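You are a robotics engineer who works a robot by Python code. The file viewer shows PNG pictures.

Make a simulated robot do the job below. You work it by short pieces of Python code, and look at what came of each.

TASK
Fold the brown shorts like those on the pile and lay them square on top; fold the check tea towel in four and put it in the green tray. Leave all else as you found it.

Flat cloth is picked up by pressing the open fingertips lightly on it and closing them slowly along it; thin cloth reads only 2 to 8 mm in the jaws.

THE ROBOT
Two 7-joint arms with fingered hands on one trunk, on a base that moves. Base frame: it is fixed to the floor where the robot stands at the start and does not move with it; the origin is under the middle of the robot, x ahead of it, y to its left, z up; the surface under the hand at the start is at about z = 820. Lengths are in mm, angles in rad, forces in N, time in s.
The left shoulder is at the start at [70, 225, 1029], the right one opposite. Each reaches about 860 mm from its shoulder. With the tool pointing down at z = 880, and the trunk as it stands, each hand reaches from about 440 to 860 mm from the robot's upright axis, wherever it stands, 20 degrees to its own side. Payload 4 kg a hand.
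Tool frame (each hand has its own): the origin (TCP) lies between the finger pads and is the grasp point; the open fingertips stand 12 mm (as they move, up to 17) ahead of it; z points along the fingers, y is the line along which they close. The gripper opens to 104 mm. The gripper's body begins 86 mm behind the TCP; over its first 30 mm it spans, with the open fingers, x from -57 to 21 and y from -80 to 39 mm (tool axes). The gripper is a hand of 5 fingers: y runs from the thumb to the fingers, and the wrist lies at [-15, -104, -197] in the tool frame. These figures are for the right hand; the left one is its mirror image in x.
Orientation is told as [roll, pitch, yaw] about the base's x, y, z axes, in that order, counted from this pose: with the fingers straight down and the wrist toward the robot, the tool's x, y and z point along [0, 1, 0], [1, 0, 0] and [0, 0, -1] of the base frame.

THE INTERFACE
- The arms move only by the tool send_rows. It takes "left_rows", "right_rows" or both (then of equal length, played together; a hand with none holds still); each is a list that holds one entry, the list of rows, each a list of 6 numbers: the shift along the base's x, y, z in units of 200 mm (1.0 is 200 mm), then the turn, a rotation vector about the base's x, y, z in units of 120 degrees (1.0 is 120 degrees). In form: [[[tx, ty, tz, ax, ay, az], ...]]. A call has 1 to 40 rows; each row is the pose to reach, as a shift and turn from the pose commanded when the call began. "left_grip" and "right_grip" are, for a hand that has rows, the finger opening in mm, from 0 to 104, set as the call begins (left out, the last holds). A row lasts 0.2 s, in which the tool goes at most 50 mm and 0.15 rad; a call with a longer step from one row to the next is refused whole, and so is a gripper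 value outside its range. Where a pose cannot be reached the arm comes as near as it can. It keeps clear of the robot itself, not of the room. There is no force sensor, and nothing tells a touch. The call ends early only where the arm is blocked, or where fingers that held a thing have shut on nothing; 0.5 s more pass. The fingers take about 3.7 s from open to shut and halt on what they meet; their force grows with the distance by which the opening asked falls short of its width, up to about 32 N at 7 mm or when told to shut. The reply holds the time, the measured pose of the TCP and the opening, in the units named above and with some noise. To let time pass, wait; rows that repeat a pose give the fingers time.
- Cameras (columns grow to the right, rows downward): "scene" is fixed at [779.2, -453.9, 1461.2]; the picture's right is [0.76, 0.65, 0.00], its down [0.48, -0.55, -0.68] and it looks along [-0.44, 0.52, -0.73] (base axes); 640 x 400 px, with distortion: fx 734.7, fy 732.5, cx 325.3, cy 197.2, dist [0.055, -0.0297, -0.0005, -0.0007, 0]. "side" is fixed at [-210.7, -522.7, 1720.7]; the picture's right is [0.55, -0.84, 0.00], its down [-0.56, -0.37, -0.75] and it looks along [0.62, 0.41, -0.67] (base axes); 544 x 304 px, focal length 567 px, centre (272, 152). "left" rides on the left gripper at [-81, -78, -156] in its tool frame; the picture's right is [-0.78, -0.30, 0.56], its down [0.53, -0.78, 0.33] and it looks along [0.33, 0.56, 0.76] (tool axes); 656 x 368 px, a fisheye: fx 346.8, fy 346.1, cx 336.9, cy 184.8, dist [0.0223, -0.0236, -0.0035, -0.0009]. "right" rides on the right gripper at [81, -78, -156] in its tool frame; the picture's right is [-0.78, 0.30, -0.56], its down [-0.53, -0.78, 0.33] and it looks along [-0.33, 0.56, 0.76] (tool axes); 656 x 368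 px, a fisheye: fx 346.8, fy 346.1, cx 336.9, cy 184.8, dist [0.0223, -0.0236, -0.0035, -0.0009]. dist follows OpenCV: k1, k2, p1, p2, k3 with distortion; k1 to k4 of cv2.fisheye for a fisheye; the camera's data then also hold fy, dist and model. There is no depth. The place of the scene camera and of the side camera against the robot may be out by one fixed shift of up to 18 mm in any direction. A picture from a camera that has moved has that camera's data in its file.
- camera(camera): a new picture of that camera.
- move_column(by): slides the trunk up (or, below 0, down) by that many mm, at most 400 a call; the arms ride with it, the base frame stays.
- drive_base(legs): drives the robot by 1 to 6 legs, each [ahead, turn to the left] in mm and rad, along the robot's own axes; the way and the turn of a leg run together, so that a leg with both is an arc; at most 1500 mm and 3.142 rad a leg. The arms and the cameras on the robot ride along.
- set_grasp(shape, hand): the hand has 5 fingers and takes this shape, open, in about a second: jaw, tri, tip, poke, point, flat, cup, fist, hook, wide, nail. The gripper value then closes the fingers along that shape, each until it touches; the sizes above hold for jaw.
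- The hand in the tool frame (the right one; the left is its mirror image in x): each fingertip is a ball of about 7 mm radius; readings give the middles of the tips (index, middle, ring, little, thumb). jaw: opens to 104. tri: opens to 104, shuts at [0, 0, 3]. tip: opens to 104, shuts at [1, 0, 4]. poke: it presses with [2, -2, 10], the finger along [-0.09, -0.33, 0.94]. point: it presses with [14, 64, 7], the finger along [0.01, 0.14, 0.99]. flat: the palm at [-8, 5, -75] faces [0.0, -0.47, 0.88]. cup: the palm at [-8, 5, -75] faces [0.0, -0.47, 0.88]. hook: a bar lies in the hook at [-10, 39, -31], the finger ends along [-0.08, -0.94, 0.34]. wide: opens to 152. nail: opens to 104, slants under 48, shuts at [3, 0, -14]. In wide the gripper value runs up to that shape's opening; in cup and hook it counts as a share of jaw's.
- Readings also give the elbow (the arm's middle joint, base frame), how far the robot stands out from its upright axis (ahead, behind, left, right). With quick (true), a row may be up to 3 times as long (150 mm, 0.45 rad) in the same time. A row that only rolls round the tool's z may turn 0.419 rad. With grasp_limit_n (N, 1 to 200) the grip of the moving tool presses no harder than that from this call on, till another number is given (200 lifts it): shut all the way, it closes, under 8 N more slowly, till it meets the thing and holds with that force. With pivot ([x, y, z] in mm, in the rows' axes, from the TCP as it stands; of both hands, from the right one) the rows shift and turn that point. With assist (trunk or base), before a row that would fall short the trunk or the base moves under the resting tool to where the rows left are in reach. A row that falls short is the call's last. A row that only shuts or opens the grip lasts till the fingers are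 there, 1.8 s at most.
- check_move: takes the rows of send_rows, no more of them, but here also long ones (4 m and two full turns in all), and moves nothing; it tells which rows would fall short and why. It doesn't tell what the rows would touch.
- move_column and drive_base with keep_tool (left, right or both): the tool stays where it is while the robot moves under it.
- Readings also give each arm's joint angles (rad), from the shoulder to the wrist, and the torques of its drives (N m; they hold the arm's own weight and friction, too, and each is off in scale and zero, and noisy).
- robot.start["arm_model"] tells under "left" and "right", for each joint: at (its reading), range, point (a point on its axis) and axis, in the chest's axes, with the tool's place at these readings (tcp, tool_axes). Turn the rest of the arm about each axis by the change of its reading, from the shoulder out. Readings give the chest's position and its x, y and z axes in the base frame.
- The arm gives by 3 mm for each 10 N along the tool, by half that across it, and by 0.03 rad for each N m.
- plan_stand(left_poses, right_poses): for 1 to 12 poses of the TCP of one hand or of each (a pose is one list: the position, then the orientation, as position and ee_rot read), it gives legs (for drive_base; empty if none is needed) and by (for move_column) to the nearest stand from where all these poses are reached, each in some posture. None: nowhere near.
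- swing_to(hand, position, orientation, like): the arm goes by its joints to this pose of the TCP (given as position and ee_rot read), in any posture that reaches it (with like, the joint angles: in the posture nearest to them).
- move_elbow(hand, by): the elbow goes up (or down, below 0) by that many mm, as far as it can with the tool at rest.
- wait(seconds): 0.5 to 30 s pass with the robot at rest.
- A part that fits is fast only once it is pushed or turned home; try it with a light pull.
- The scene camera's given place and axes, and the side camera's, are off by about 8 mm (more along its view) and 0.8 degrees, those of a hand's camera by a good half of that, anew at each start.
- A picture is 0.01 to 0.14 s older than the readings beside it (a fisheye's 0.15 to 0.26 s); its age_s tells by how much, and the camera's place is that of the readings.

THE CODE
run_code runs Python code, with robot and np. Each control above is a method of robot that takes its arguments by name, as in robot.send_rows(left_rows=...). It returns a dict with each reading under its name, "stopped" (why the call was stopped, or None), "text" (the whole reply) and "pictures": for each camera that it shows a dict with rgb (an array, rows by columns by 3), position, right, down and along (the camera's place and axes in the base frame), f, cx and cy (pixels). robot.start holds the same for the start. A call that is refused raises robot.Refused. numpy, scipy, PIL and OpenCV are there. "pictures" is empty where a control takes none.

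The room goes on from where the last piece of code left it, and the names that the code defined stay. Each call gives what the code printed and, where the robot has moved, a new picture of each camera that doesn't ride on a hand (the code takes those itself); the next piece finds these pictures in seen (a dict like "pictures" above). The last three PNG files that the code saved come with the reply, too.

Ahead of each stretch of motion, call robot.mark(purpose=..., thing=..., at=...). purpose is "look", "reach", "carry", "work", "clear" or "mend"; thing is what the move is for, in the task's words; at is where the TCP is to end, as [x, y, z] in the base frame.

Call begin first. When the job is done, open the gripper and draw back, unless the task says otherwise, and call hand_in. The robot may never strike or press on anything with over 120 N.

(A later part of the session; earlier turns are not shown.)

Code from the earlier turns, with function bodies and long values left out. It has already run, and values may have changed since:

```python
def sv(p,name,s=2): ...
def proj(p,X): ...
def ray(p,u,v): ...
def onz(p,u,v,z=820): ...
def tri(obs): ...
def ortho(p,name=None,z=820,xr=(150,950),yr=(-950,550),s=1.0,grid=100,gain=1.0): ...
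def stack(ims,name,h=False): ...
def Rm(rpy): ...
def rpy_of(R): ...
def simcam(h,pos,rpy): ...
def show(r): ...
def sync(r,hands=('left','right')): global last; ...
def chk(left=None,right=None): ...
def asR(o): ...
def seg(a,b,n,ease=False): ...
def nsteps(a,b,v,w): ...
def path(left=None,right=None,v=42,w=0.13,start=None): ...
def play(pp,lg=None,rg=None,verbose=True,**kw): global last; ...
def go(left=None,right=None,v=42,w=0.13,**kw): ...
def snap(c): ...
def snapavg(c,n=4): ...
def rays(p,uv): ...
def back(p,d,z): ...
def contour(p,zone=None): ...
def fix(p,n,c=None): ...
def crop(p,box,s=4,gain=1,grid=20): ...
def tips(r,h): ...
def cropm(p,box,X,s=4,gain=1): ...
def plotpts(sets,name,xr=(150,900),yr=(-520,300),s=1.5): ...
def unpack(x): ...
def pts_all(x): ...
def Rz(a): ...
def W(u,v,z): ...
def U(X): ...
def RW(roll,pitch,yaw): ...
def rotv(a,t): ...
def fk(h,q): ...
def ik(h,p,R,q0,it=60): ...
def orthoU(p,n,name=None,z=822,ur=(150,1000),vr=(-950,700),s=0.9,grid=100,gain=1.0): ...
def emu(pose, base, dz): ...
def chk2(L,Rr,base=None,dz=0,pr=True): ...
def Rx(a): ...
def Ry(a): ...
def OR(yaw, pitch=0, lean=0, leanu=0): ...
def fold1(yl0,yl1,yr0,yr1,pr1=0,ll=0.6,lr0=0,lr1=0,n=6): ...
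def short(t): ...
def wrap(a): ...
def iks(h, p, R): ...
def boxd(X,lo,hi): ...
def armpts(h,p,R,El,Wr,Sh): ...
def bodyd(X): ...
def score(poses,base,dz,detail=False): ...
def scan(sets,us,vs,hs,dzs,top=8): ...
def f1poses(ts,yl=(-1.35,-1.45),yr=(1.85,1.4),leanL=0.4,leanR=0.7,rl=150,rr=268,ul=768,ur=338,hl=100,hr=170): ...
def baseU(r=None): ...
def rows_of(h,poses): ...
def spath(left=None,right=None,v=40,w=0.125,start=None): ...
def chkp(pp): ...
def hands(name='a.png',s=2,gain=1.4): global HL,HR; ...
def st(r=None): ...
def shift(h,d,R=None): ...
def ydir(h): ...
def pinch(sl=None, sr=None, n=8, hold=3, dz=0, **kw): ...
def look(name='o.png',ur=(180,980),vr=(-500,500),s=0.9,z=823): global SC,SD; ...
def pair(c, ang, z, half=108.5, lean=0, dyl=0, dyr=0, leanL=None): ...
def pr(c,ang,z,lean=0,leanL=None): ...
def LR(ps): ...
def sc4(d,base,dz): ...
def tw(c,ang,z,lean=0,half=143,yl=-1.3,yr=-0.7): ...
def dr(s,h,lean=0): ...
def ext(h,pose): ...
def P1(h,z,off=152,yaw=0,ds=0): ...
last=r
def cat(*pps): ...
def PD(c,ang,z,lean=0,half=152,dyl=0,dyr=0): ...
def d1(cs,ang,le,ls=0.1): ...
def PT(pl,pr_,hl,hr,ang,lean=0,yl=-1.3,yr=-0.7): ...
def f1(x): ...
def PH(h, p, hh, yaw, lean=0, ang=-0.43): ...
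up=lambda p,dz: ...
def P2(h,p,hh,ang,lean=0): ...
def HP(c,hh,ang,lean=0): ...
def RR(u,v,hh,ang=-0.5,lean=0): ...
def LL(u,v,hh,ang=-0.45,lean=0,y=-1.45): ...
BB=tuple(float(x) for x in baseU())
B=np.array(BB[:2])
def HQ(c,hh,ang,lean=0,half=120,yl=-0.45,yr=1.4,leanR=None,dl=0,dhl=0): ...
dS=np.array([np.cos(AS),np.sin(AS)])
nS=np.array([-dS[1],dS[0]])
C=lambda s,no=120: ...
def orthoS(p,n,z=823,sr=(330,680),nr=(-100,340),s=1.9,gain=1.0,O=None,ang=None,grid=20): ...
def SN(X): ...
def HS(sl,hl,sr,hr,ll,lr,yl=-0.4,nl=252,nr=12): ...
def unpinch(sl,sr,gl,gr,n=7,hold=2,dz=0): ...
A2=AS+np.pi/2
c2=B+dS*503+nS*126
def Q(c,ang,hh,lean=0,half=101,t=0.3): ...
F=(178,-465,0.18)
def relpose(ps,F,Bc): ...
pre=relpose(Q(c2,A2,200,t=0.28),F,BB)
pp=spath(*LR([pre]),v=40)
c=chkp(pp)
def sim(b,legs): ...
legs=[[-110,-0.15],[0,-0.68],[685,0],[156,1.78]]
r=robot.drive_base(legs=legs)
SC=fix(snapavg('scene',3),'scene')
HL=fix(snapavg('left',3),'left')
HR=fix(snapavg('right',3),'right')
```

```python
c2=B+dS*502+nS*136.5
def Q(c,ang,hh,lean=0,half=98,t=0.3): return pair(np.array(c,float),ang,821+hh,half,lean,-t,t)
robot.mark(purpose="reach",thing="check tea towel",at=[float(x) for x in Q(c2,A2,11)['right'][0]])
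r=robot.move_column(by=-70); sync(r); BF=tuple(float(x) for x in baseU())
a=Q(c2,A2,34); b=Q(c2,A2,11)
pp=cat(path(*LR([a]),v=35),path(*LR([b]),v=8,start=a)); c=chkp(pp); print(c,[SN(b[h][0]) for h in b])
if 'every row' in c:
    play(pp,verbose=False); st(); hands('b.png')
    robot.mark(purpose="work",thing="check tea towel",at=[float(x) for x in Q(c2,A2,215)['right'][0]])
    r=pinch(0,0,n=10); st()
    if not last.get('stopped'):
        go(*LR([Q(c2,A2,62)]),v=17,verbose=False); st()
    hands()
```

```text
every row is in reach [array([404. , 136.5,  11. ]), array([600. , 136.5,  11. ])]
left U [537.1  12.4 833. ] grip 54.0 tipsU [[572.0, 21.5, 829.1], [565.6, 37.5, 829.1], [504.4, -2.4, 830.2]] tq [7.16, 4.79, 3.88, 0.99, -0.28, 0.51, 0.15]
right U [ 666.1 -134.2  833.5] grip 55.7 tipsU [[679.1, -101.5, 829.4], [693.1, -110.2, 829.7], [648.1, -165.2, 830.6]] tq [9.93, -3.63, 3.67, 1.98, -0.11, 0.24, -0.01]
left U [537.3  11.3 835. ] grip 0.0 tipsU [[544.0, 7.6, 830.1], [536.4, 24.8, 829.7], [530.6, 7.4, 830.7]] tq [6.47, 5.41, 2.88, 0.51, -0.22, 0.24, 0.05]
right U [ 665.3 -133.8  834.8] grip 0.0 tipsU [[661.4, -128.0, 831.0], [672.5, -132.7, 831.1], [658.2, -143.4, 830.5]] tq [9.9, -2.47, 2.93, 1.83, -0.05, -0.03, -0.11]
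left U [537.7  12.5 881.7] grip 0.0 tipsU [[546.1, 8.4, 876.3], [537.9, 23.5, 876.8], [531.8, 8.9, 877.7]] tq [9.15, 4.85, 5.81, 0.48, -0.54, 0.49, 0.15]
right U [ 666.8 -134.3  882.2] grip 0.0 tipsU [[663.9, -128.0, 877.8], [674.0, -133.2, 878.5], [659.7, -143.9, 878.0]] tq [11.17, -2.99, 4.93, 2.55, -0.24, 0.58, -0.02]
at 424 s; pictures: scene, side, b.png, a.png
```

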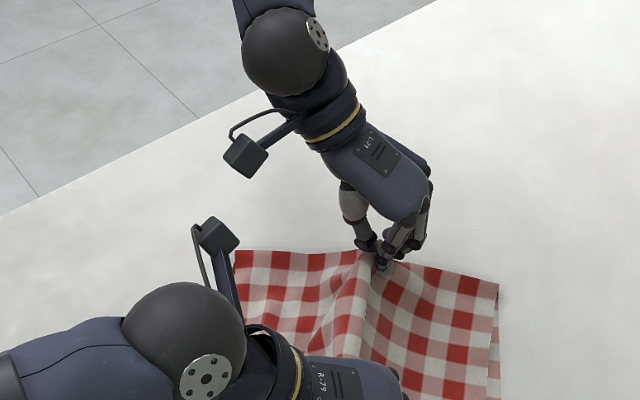

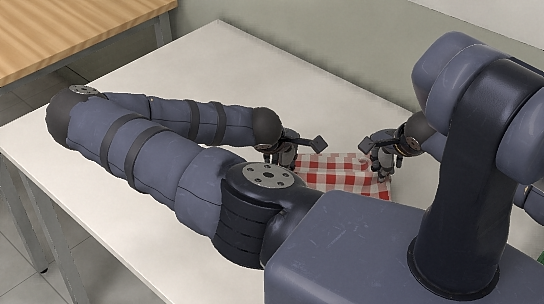

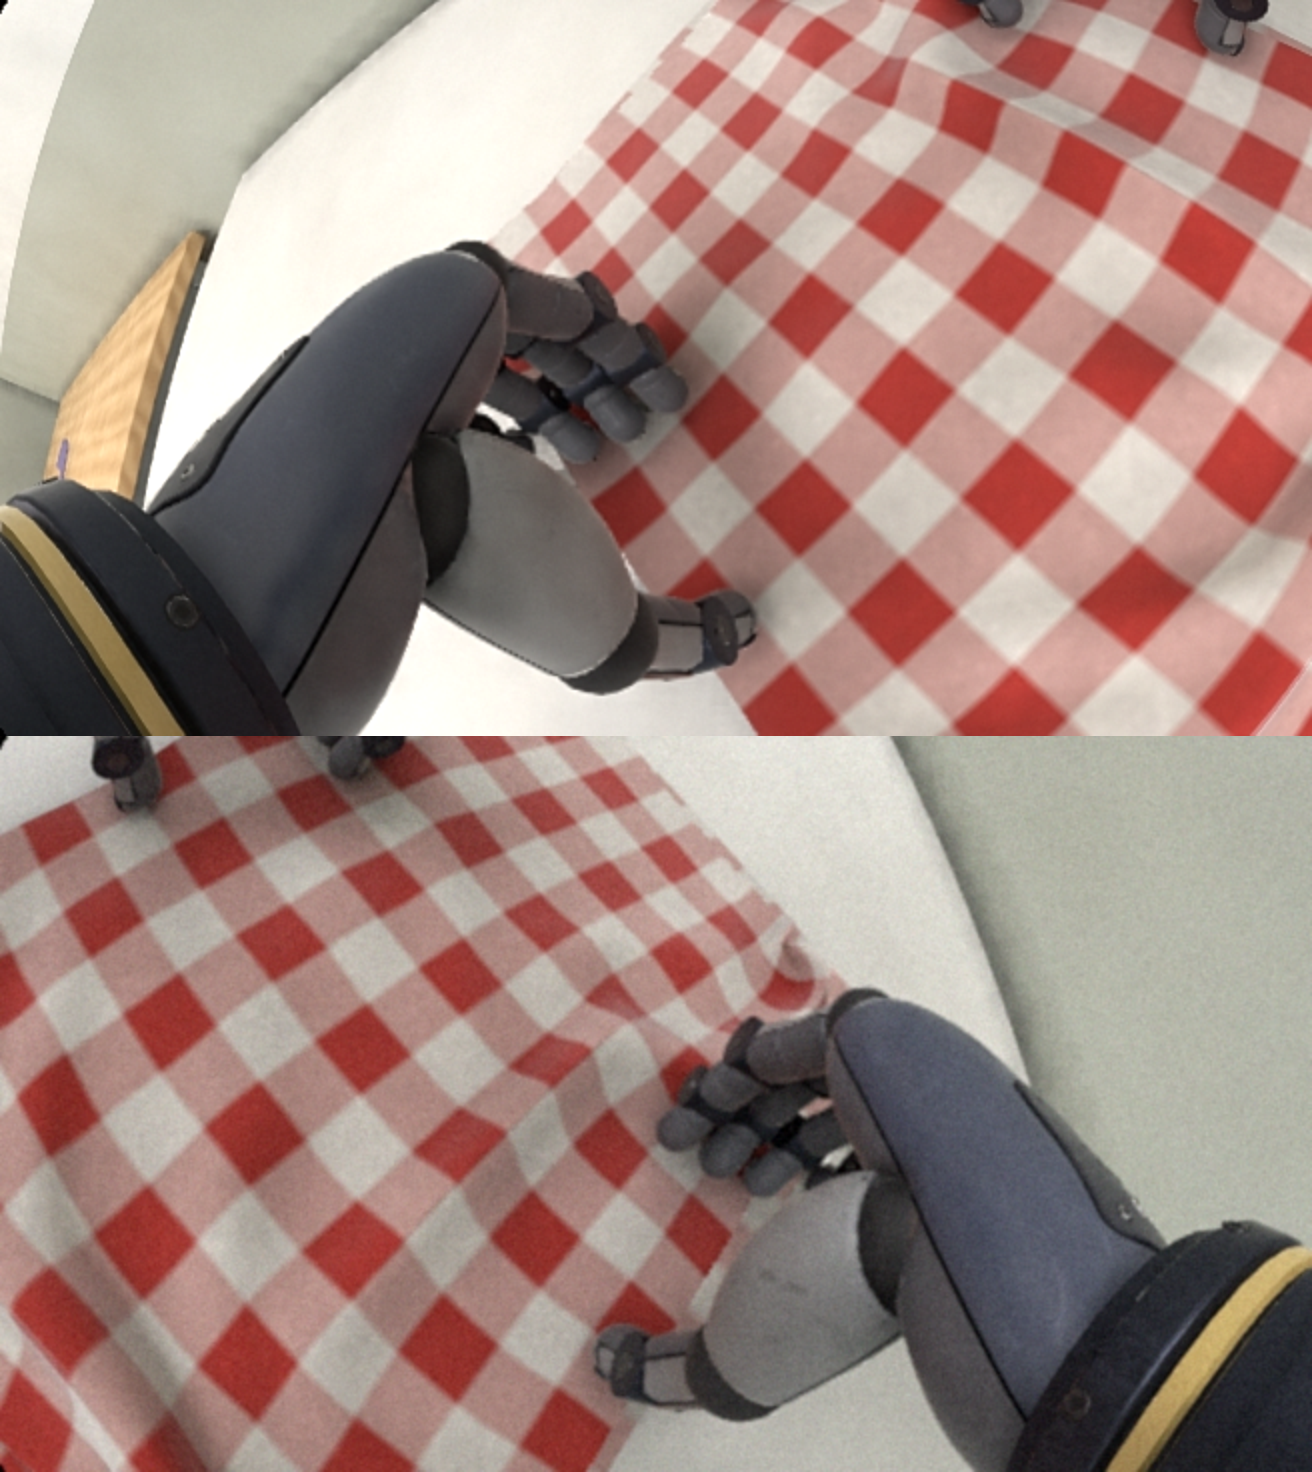

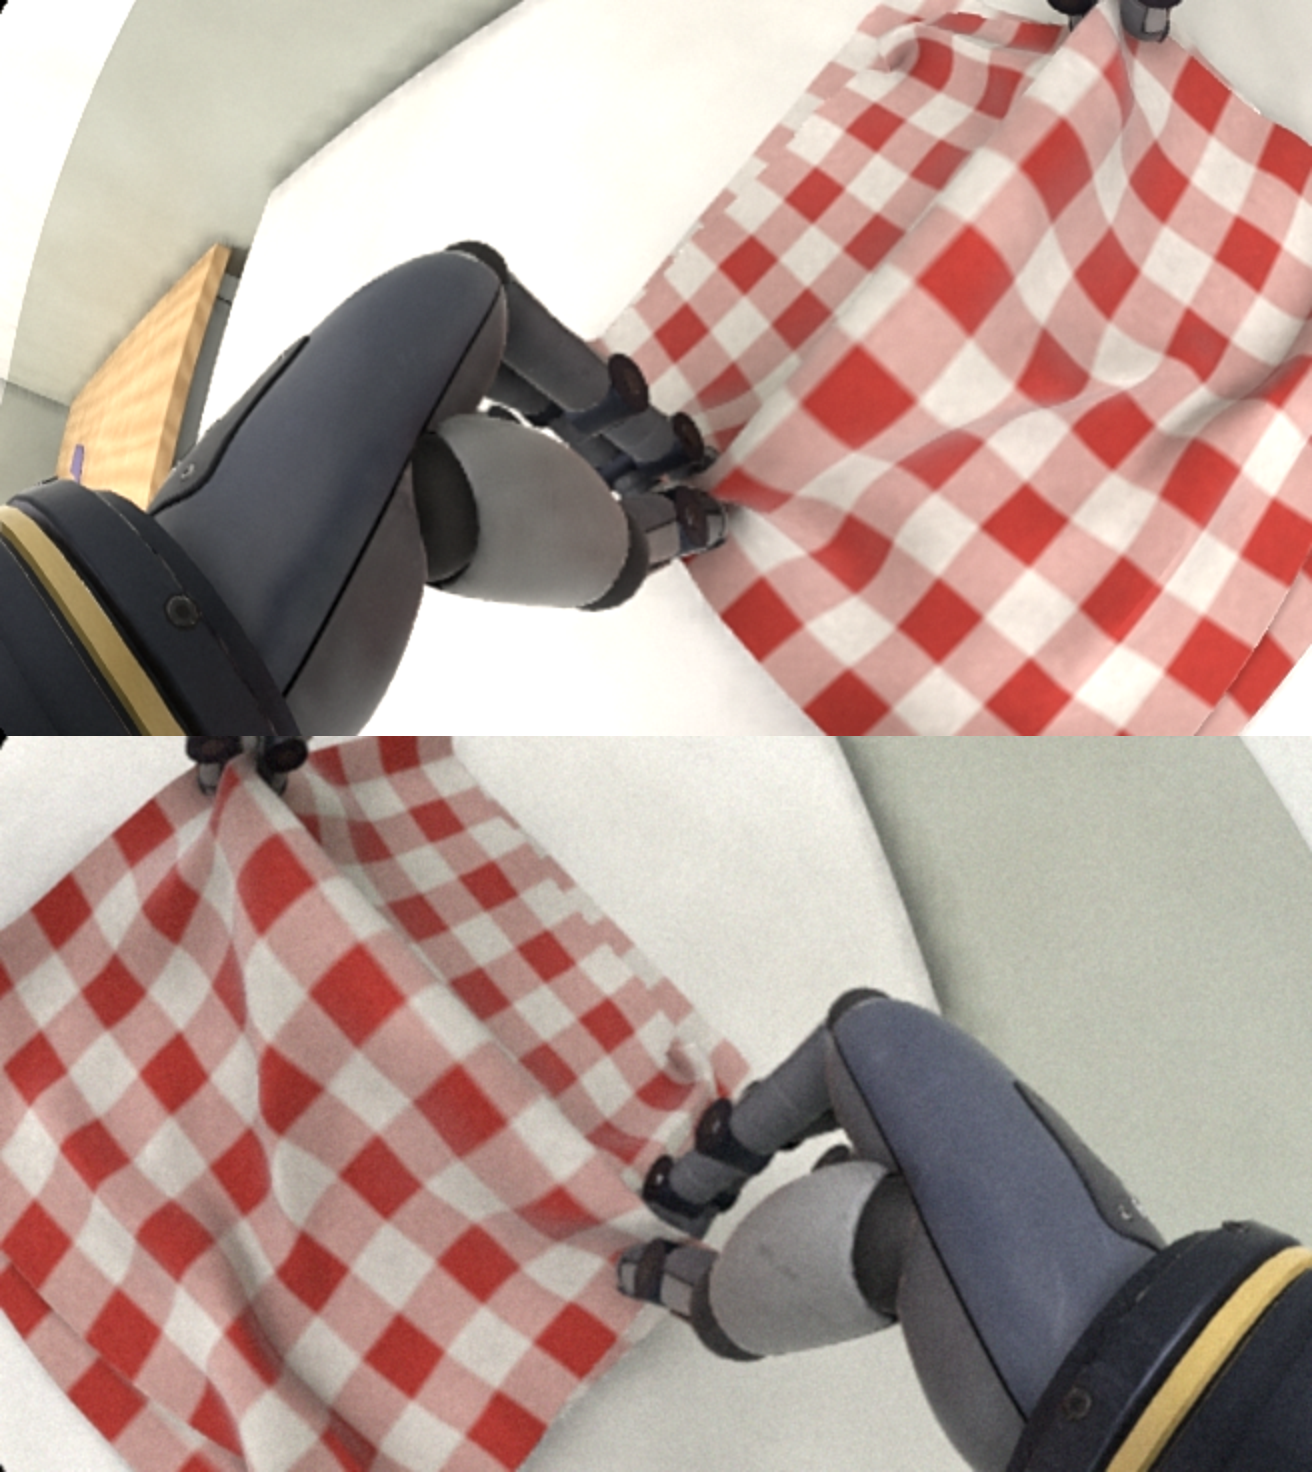

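```python
way=[Q(c2,A2,150),Q(c2+np.array([15,-25]),A2-0.05,238,0.05),Q((740,-370),0.35,262,0.2),Q((860,-650),0.0,258,0.3)]
pp=spath(*LR(way),v=38); c=chkp(pp); print(len(pp['left']),c)
print([f1(sc4({'left':a,'right':b},BF,177)) for a,b in list(zip(pp['left'],pp['right']))[::3]])
if 'every row' in c:
    robot.mark(purpose="carry",thing="check tea towel",at=[float(x) for x in Q((665,-650),0,30)['right'][0]])
    play(pp,verbose=False); robot.wait(seconds=1.0); st(); hands()
```

```text
22 every row is in reach
[[17, 63, 31, 17], [17, 51, 40, 17], [17, 47, 60, 17], [17, 53, 89, 17], [17, 85, 114, 17], [17, 93, 119, 17], [17, 69, 130, 17], [17, 38, 142, 17]]
left U [ 861.2 -551.3 1078. ] grip 0.0 tipsU [[866.3, -559.8, 1073.9], [868.0, -543.0, 1076.2], [855.7, -551.3, 1073.1]] tq [20.72, 0.78, 5.37, 0.23, -0.87, 0.87, 0.17]
right U [ 860.6 -747.5 1078.6] grip 0.0 tipsU [[864.2, -740.9, 1075.7], [867.6, -752.1, 1076.0], [851.7, -750.4, 1072.1]] tq [8.49, 0.94, 6.85, 0.7, -0.39, 0.6, 0.06]
at 430 s; pictures: scene, side, a.png
```

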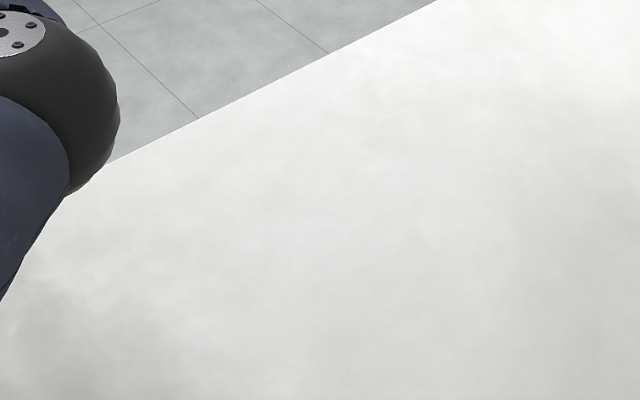

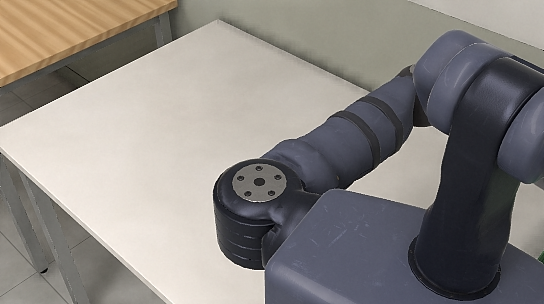

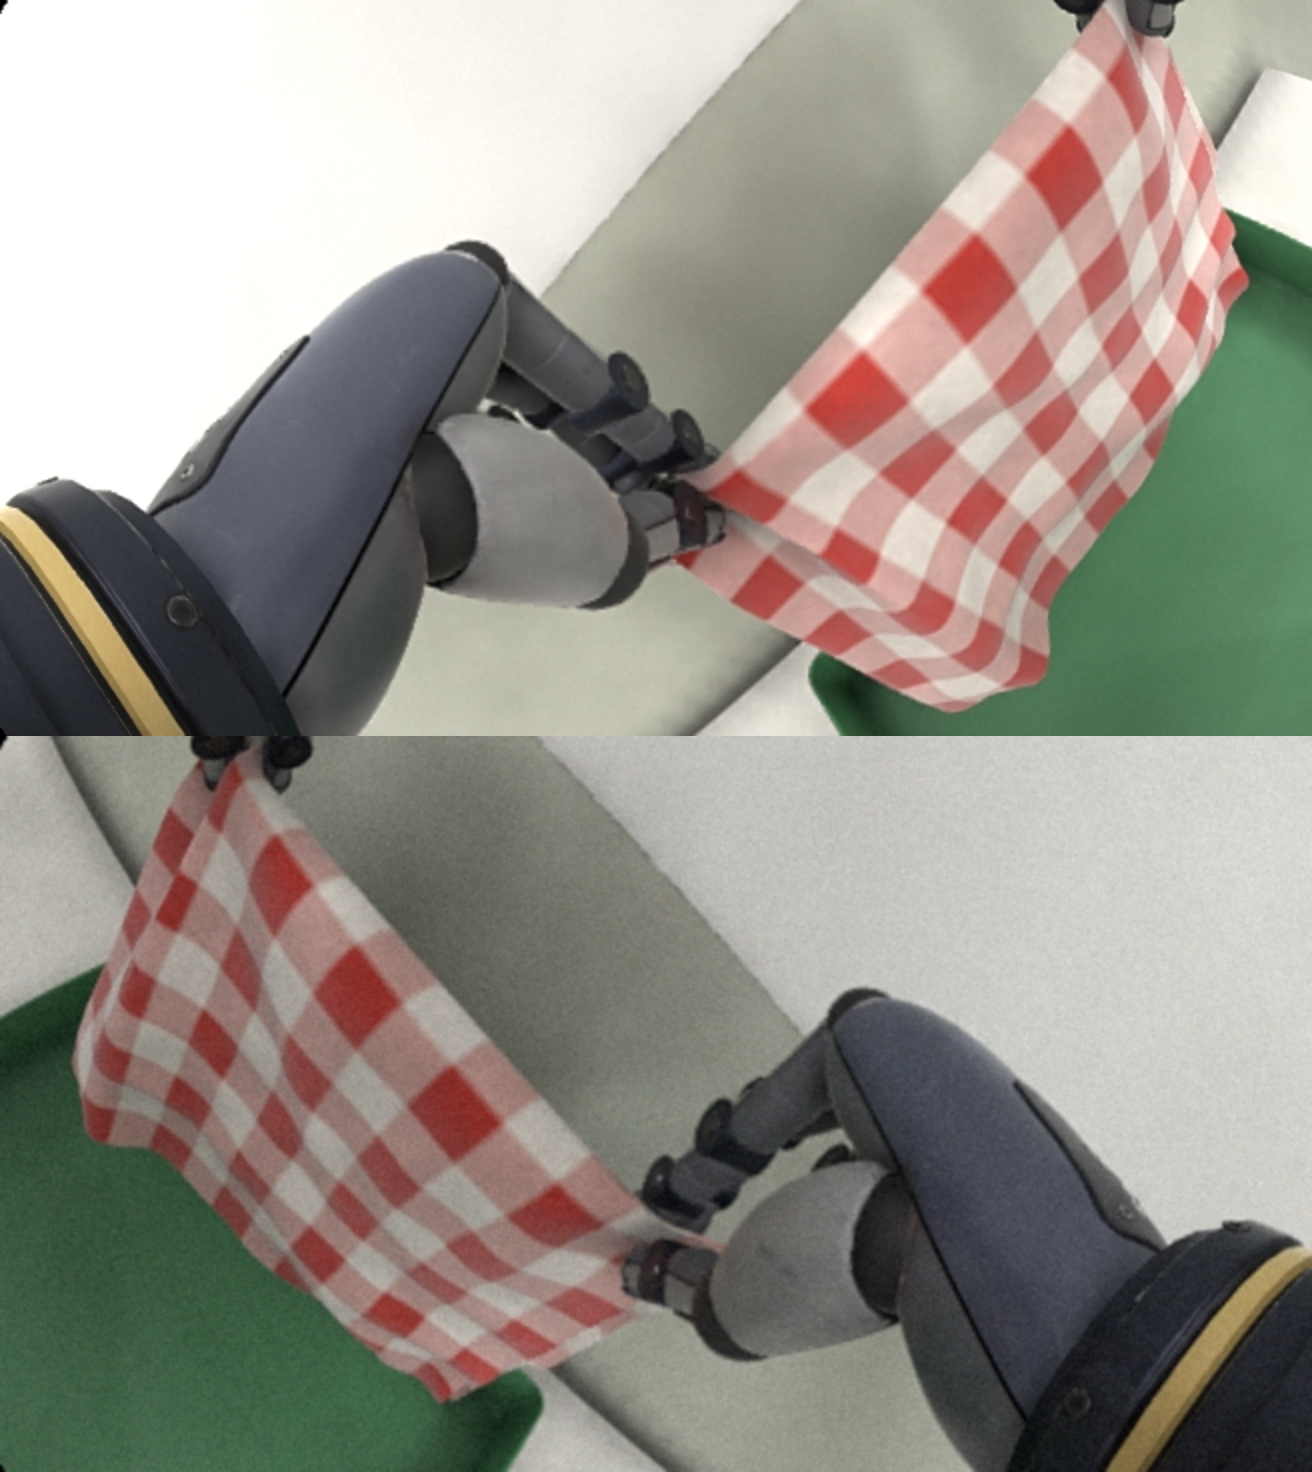

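```python
HL=fix(snapavg('left',3),'left'); HR=fix(snapavg('right',3),'right')
crop(HL,(390,90,656,368),s=4,gain=1.1,grid=20).save('c1.png')
crop(HR,(0,90,340,368),s=4,gain=1.3,grid=20).save('c2.png')
stack([orthoU(p,n,z=858,ur=(600,980),vr=(-900,-400),s=1.7,grid=50,gain=g) for p,n,g in[(HL,'left',1.1),(HR,'right',1.3)]],'o3.png',646)
```

```text
at 431 s; pictures: c1.png, c2.png, o3.png
```

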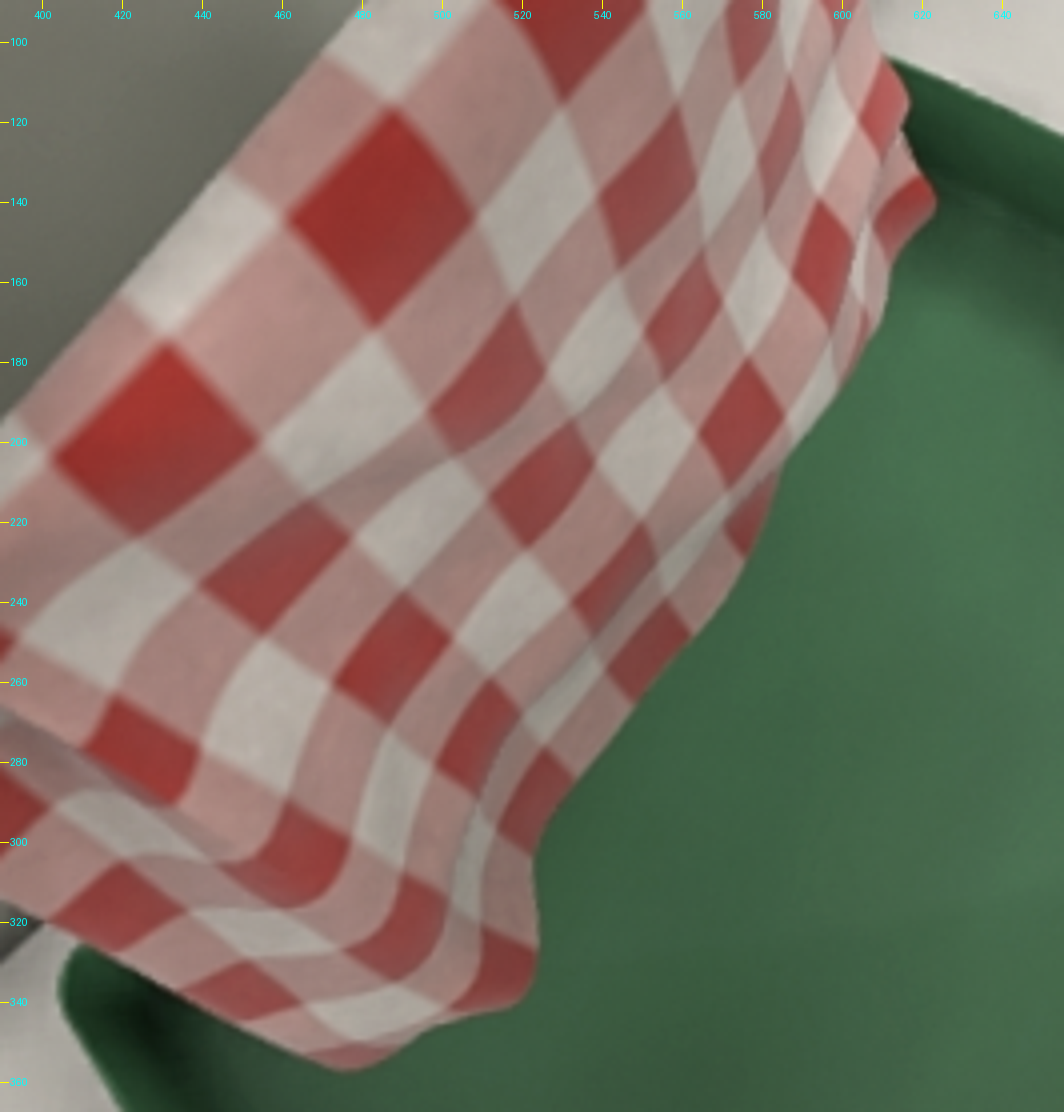

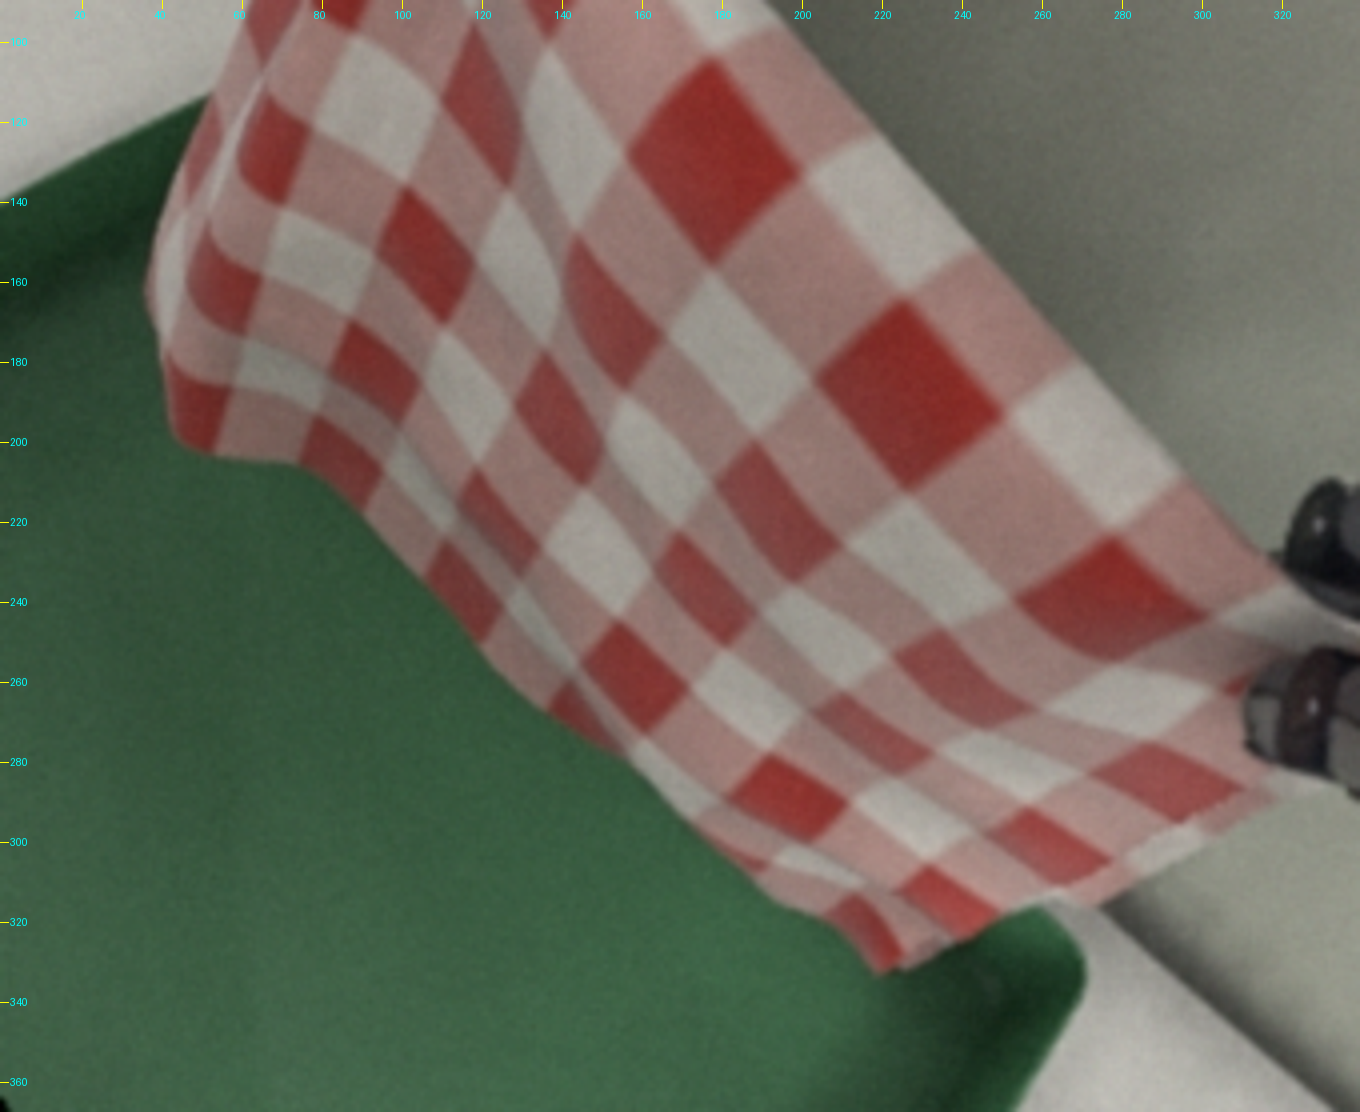

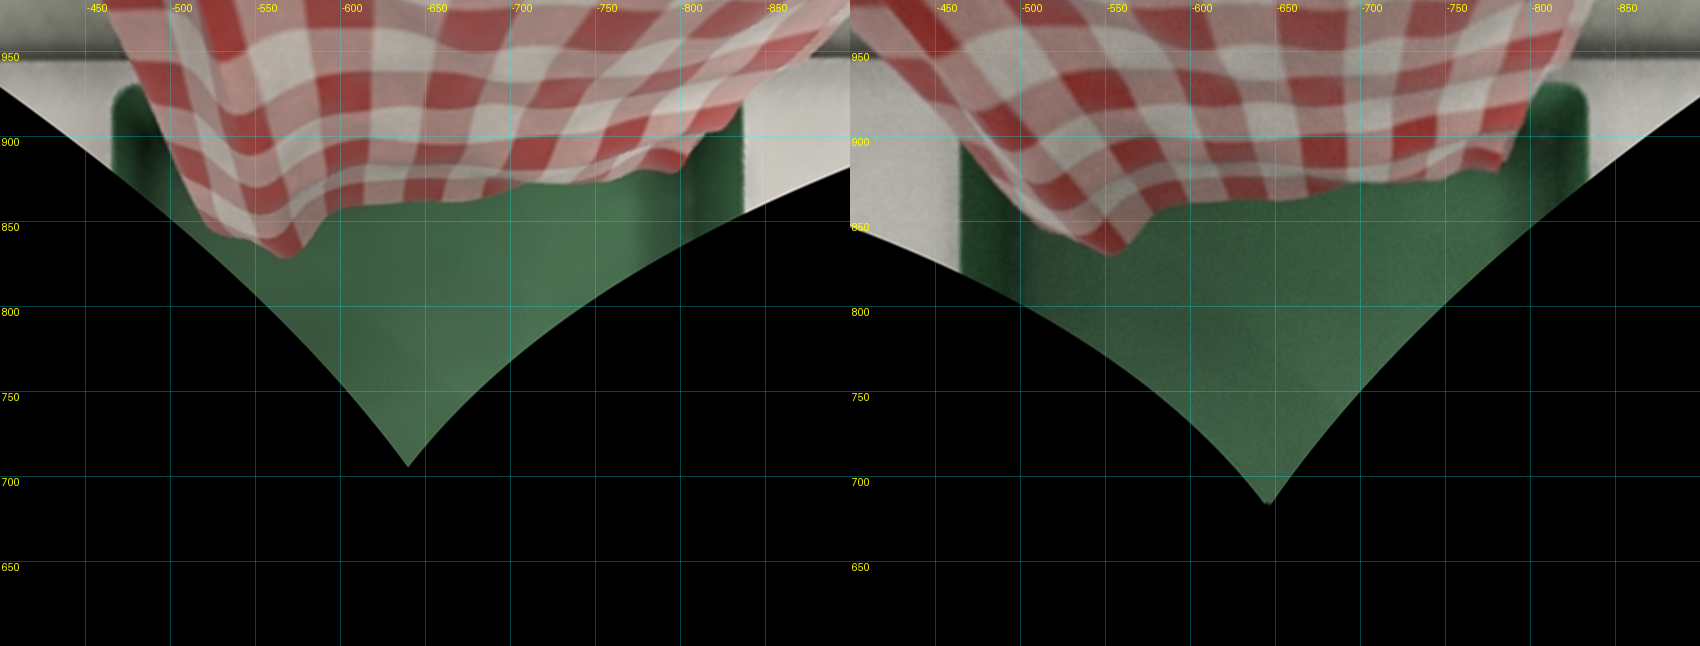

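```python
T=lambda u,hh,l:Q((u,-650.5),0.0,hh,l,half=98.5)
w1=[T(886,228,0.33),T(894,198,0.35),T(888,180,0.35)]
w2=[T(846,171,0.33),T(772,106,0.3),T(712,52,0.28),T(694,40,0.27)]
p1=spath(*LR(w1),v=20); p2=spath(*LR(w2),v=30,start=w1[-1])
pp=cat(p1,p2); c=chkp(pp); print(len(p1['left']),len(p2['left']),c)
print([(round(U(p[0])[0]),round(p[0][2]-821)) for p in pp['left']])
if 'every row' in c:
    play(pp,verbose=False); st(); hands()
    stack([orthoU(p,n,z=832,ur=(600,960),vr=(-860,-440),s=2,grid=20,gain=g) for p,n,g in[(HL,'left',1.1),(HR,'right',1.3)]],'o3.png',720)
```

```text
5 9 every row is in reach
[(874, 246), (884, 231), (891, 215), (894, 197), (888, 180), (861, 175), (837, 167), (816, 151), (796, 131), (776, 110), (756, 92), (737, 73), (716, 55), (694, 40)]
left U [ 695.1 -552.1  860.6] grip 0.0 tipsU [[700.1, -560.7, 856.3], [701.9, -543.9, 858.5], [689.5, -552.2, 855.9]] tq [16.95, -1.9, 6.05, 2.24, -0.91, 0.34, 0.04]
right U [ 694.1 -749.3  860.8] grip 0.0 tipsU [[697.6, -742.6, 857.8], [701.0, -753.9, 858.0], [685.0, -752.2, 854.6]] tq [4.6, 5.78, 4.81, 1.9, -0.27, -0.16, -0.11]
at 434 s; pictures: scene, side, a.png, o3.png
```

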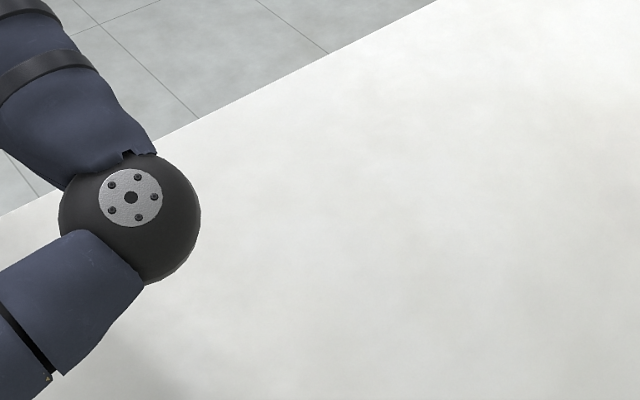

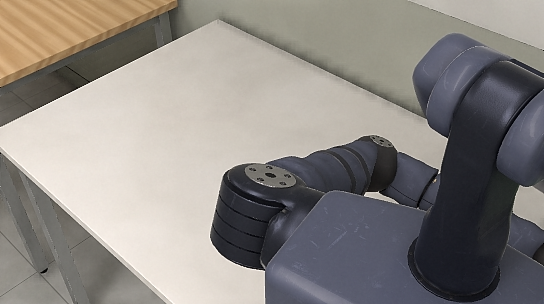

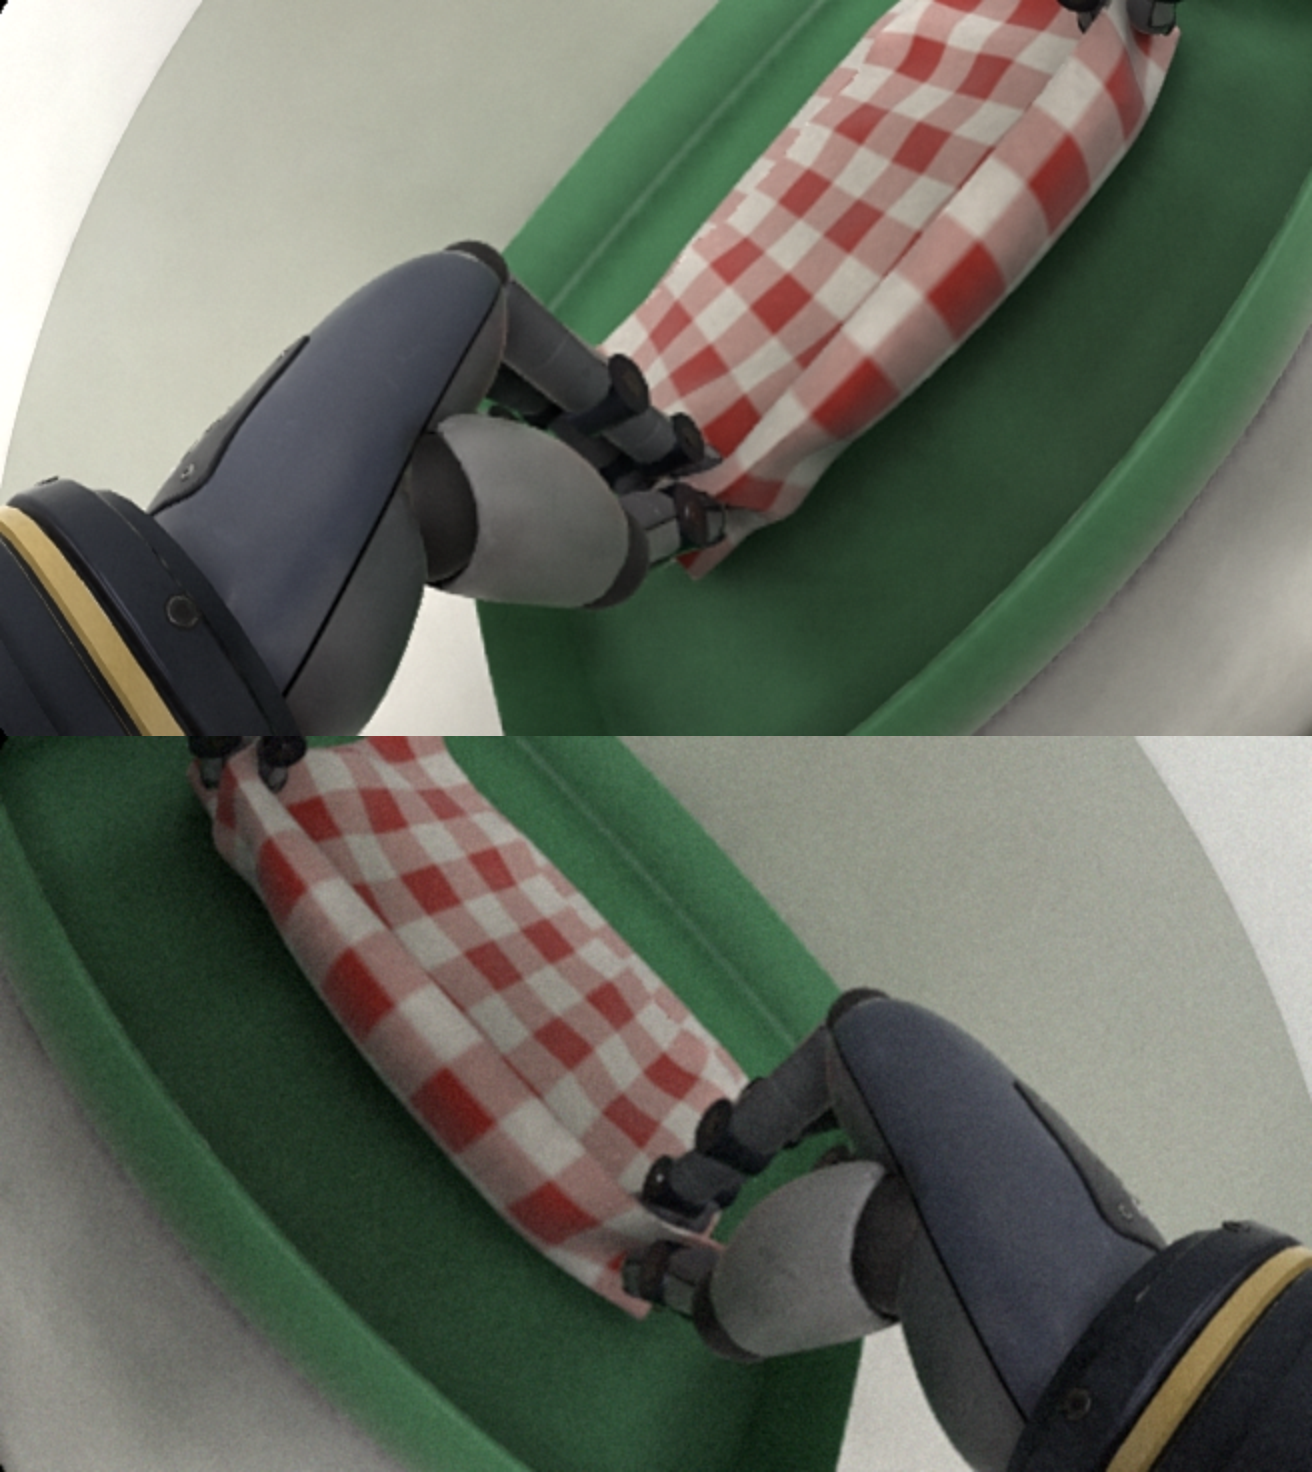

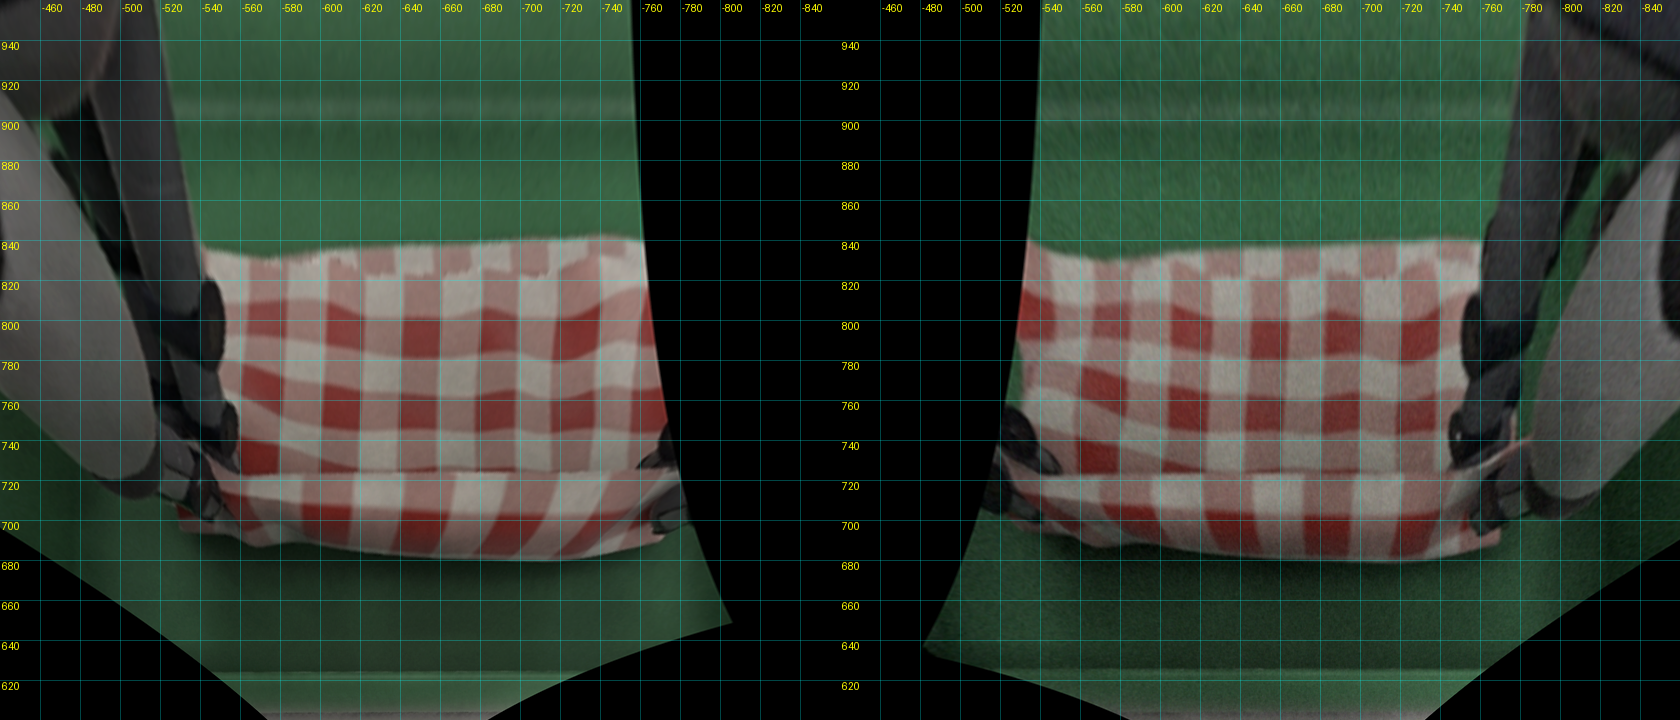

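```python
import cv2
HL=fix(snapavg('left',6),'left'); HR=fix(snapavg('right',6),'right')
def sweep(PA,PB,ur,vr,zs,s=2,win=21):
    sc=[]
    for z in zs:
        a=np.array(orthoU(PA,'left',z=z,ur=ur,vr=vr,s=s,grid=100000).convert('RGB')).astype('f4')
        b=np.array(orthoU(PB,'right',z=z,ur=ur,vr=vr,s=s,grid=100000).convert('RGB')).astype('f4')
        fa=a[...,1]/(a.sum(2)+10); fb=b[...,1]/(b.sum(2)+10)
        bl=lambda x:cv2.blur(x,(win*2+1,win))
        ma,mb=bl(fa),bl(fb)
        sc.append((bl(fa*fb)-ma*mb)/np.sqrt((bl(fa*fa)-ma*ma)*(bl(fb*fb)-mb*mb)+1e-12))
    sc=np.array(sc); return np.array(zs)[sc.argmax(0)],sc.max(0)
Z,S=sweep(HL,HR,(700,860),(-780,-530),list(range(822,862,1)),win=17)
print('v:',list(range(-560,-761,-20)))
for u in range(836,715,-10):
    print(u,[ (int(Z[(860-u)*2,(-530-v)*2])-821 if S[(860-u)*2,(-530-v)*2]>0.7 else None) for v in range(-560,-761,-20)])
crop(HL,(280,0,620,300),s=4,gain=1.4,grid=20).save('c1.png')
crop(HR,(80,0,400,300),s=4,gain=1.6,grid=20).save('c2.png')
```

```text
v: [-560, -580, -600, -620, -640, -660, -680, -700, -720, -740, -760]
836 [3, 8, 10, 10, 11, 12, 12, 8, 6, 14, None]
826 [6, 7, 9, 5, 4, 4, 7, 5, 8, 21, 14]
816 [7, 8, 7, 5, 3, 6, 9, 8, 10, 16, 16]
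806 [6, 8, 7, 4, 3, 3, 7, 5, 8, 16, 18]
796 [7, 7, 6, 5, 5, 5, 7, 7, 6, 11, 7]
786 [10, 8, 6, 5, 3, 2, 4, 9, 5, 8, 10]
776 [12, 10, 7, 5, 3, 5, 6, 8, 6, 10, 20]
766 [13, 8, 5, 4, 4, 4, 4, 6, 7, 10, None]
756 [16, 9, 5, 4, 6, 6, 6, 8, 7, 11, None]
746 [23, 10, 5, 4, 4, 5, 4, 9, 8, 11, None]
736 [14, 12, 8, 5, 5, 8, 7, 8, 8, 36, None]
726 [13, 11, 9, 14, None, 7, 14, 14, None, 21, None]
716 [16, 16, 1, 21, None, 1, 1, None, None, 27, None]
at 434 s; pictures: c1.png, c2.png
```

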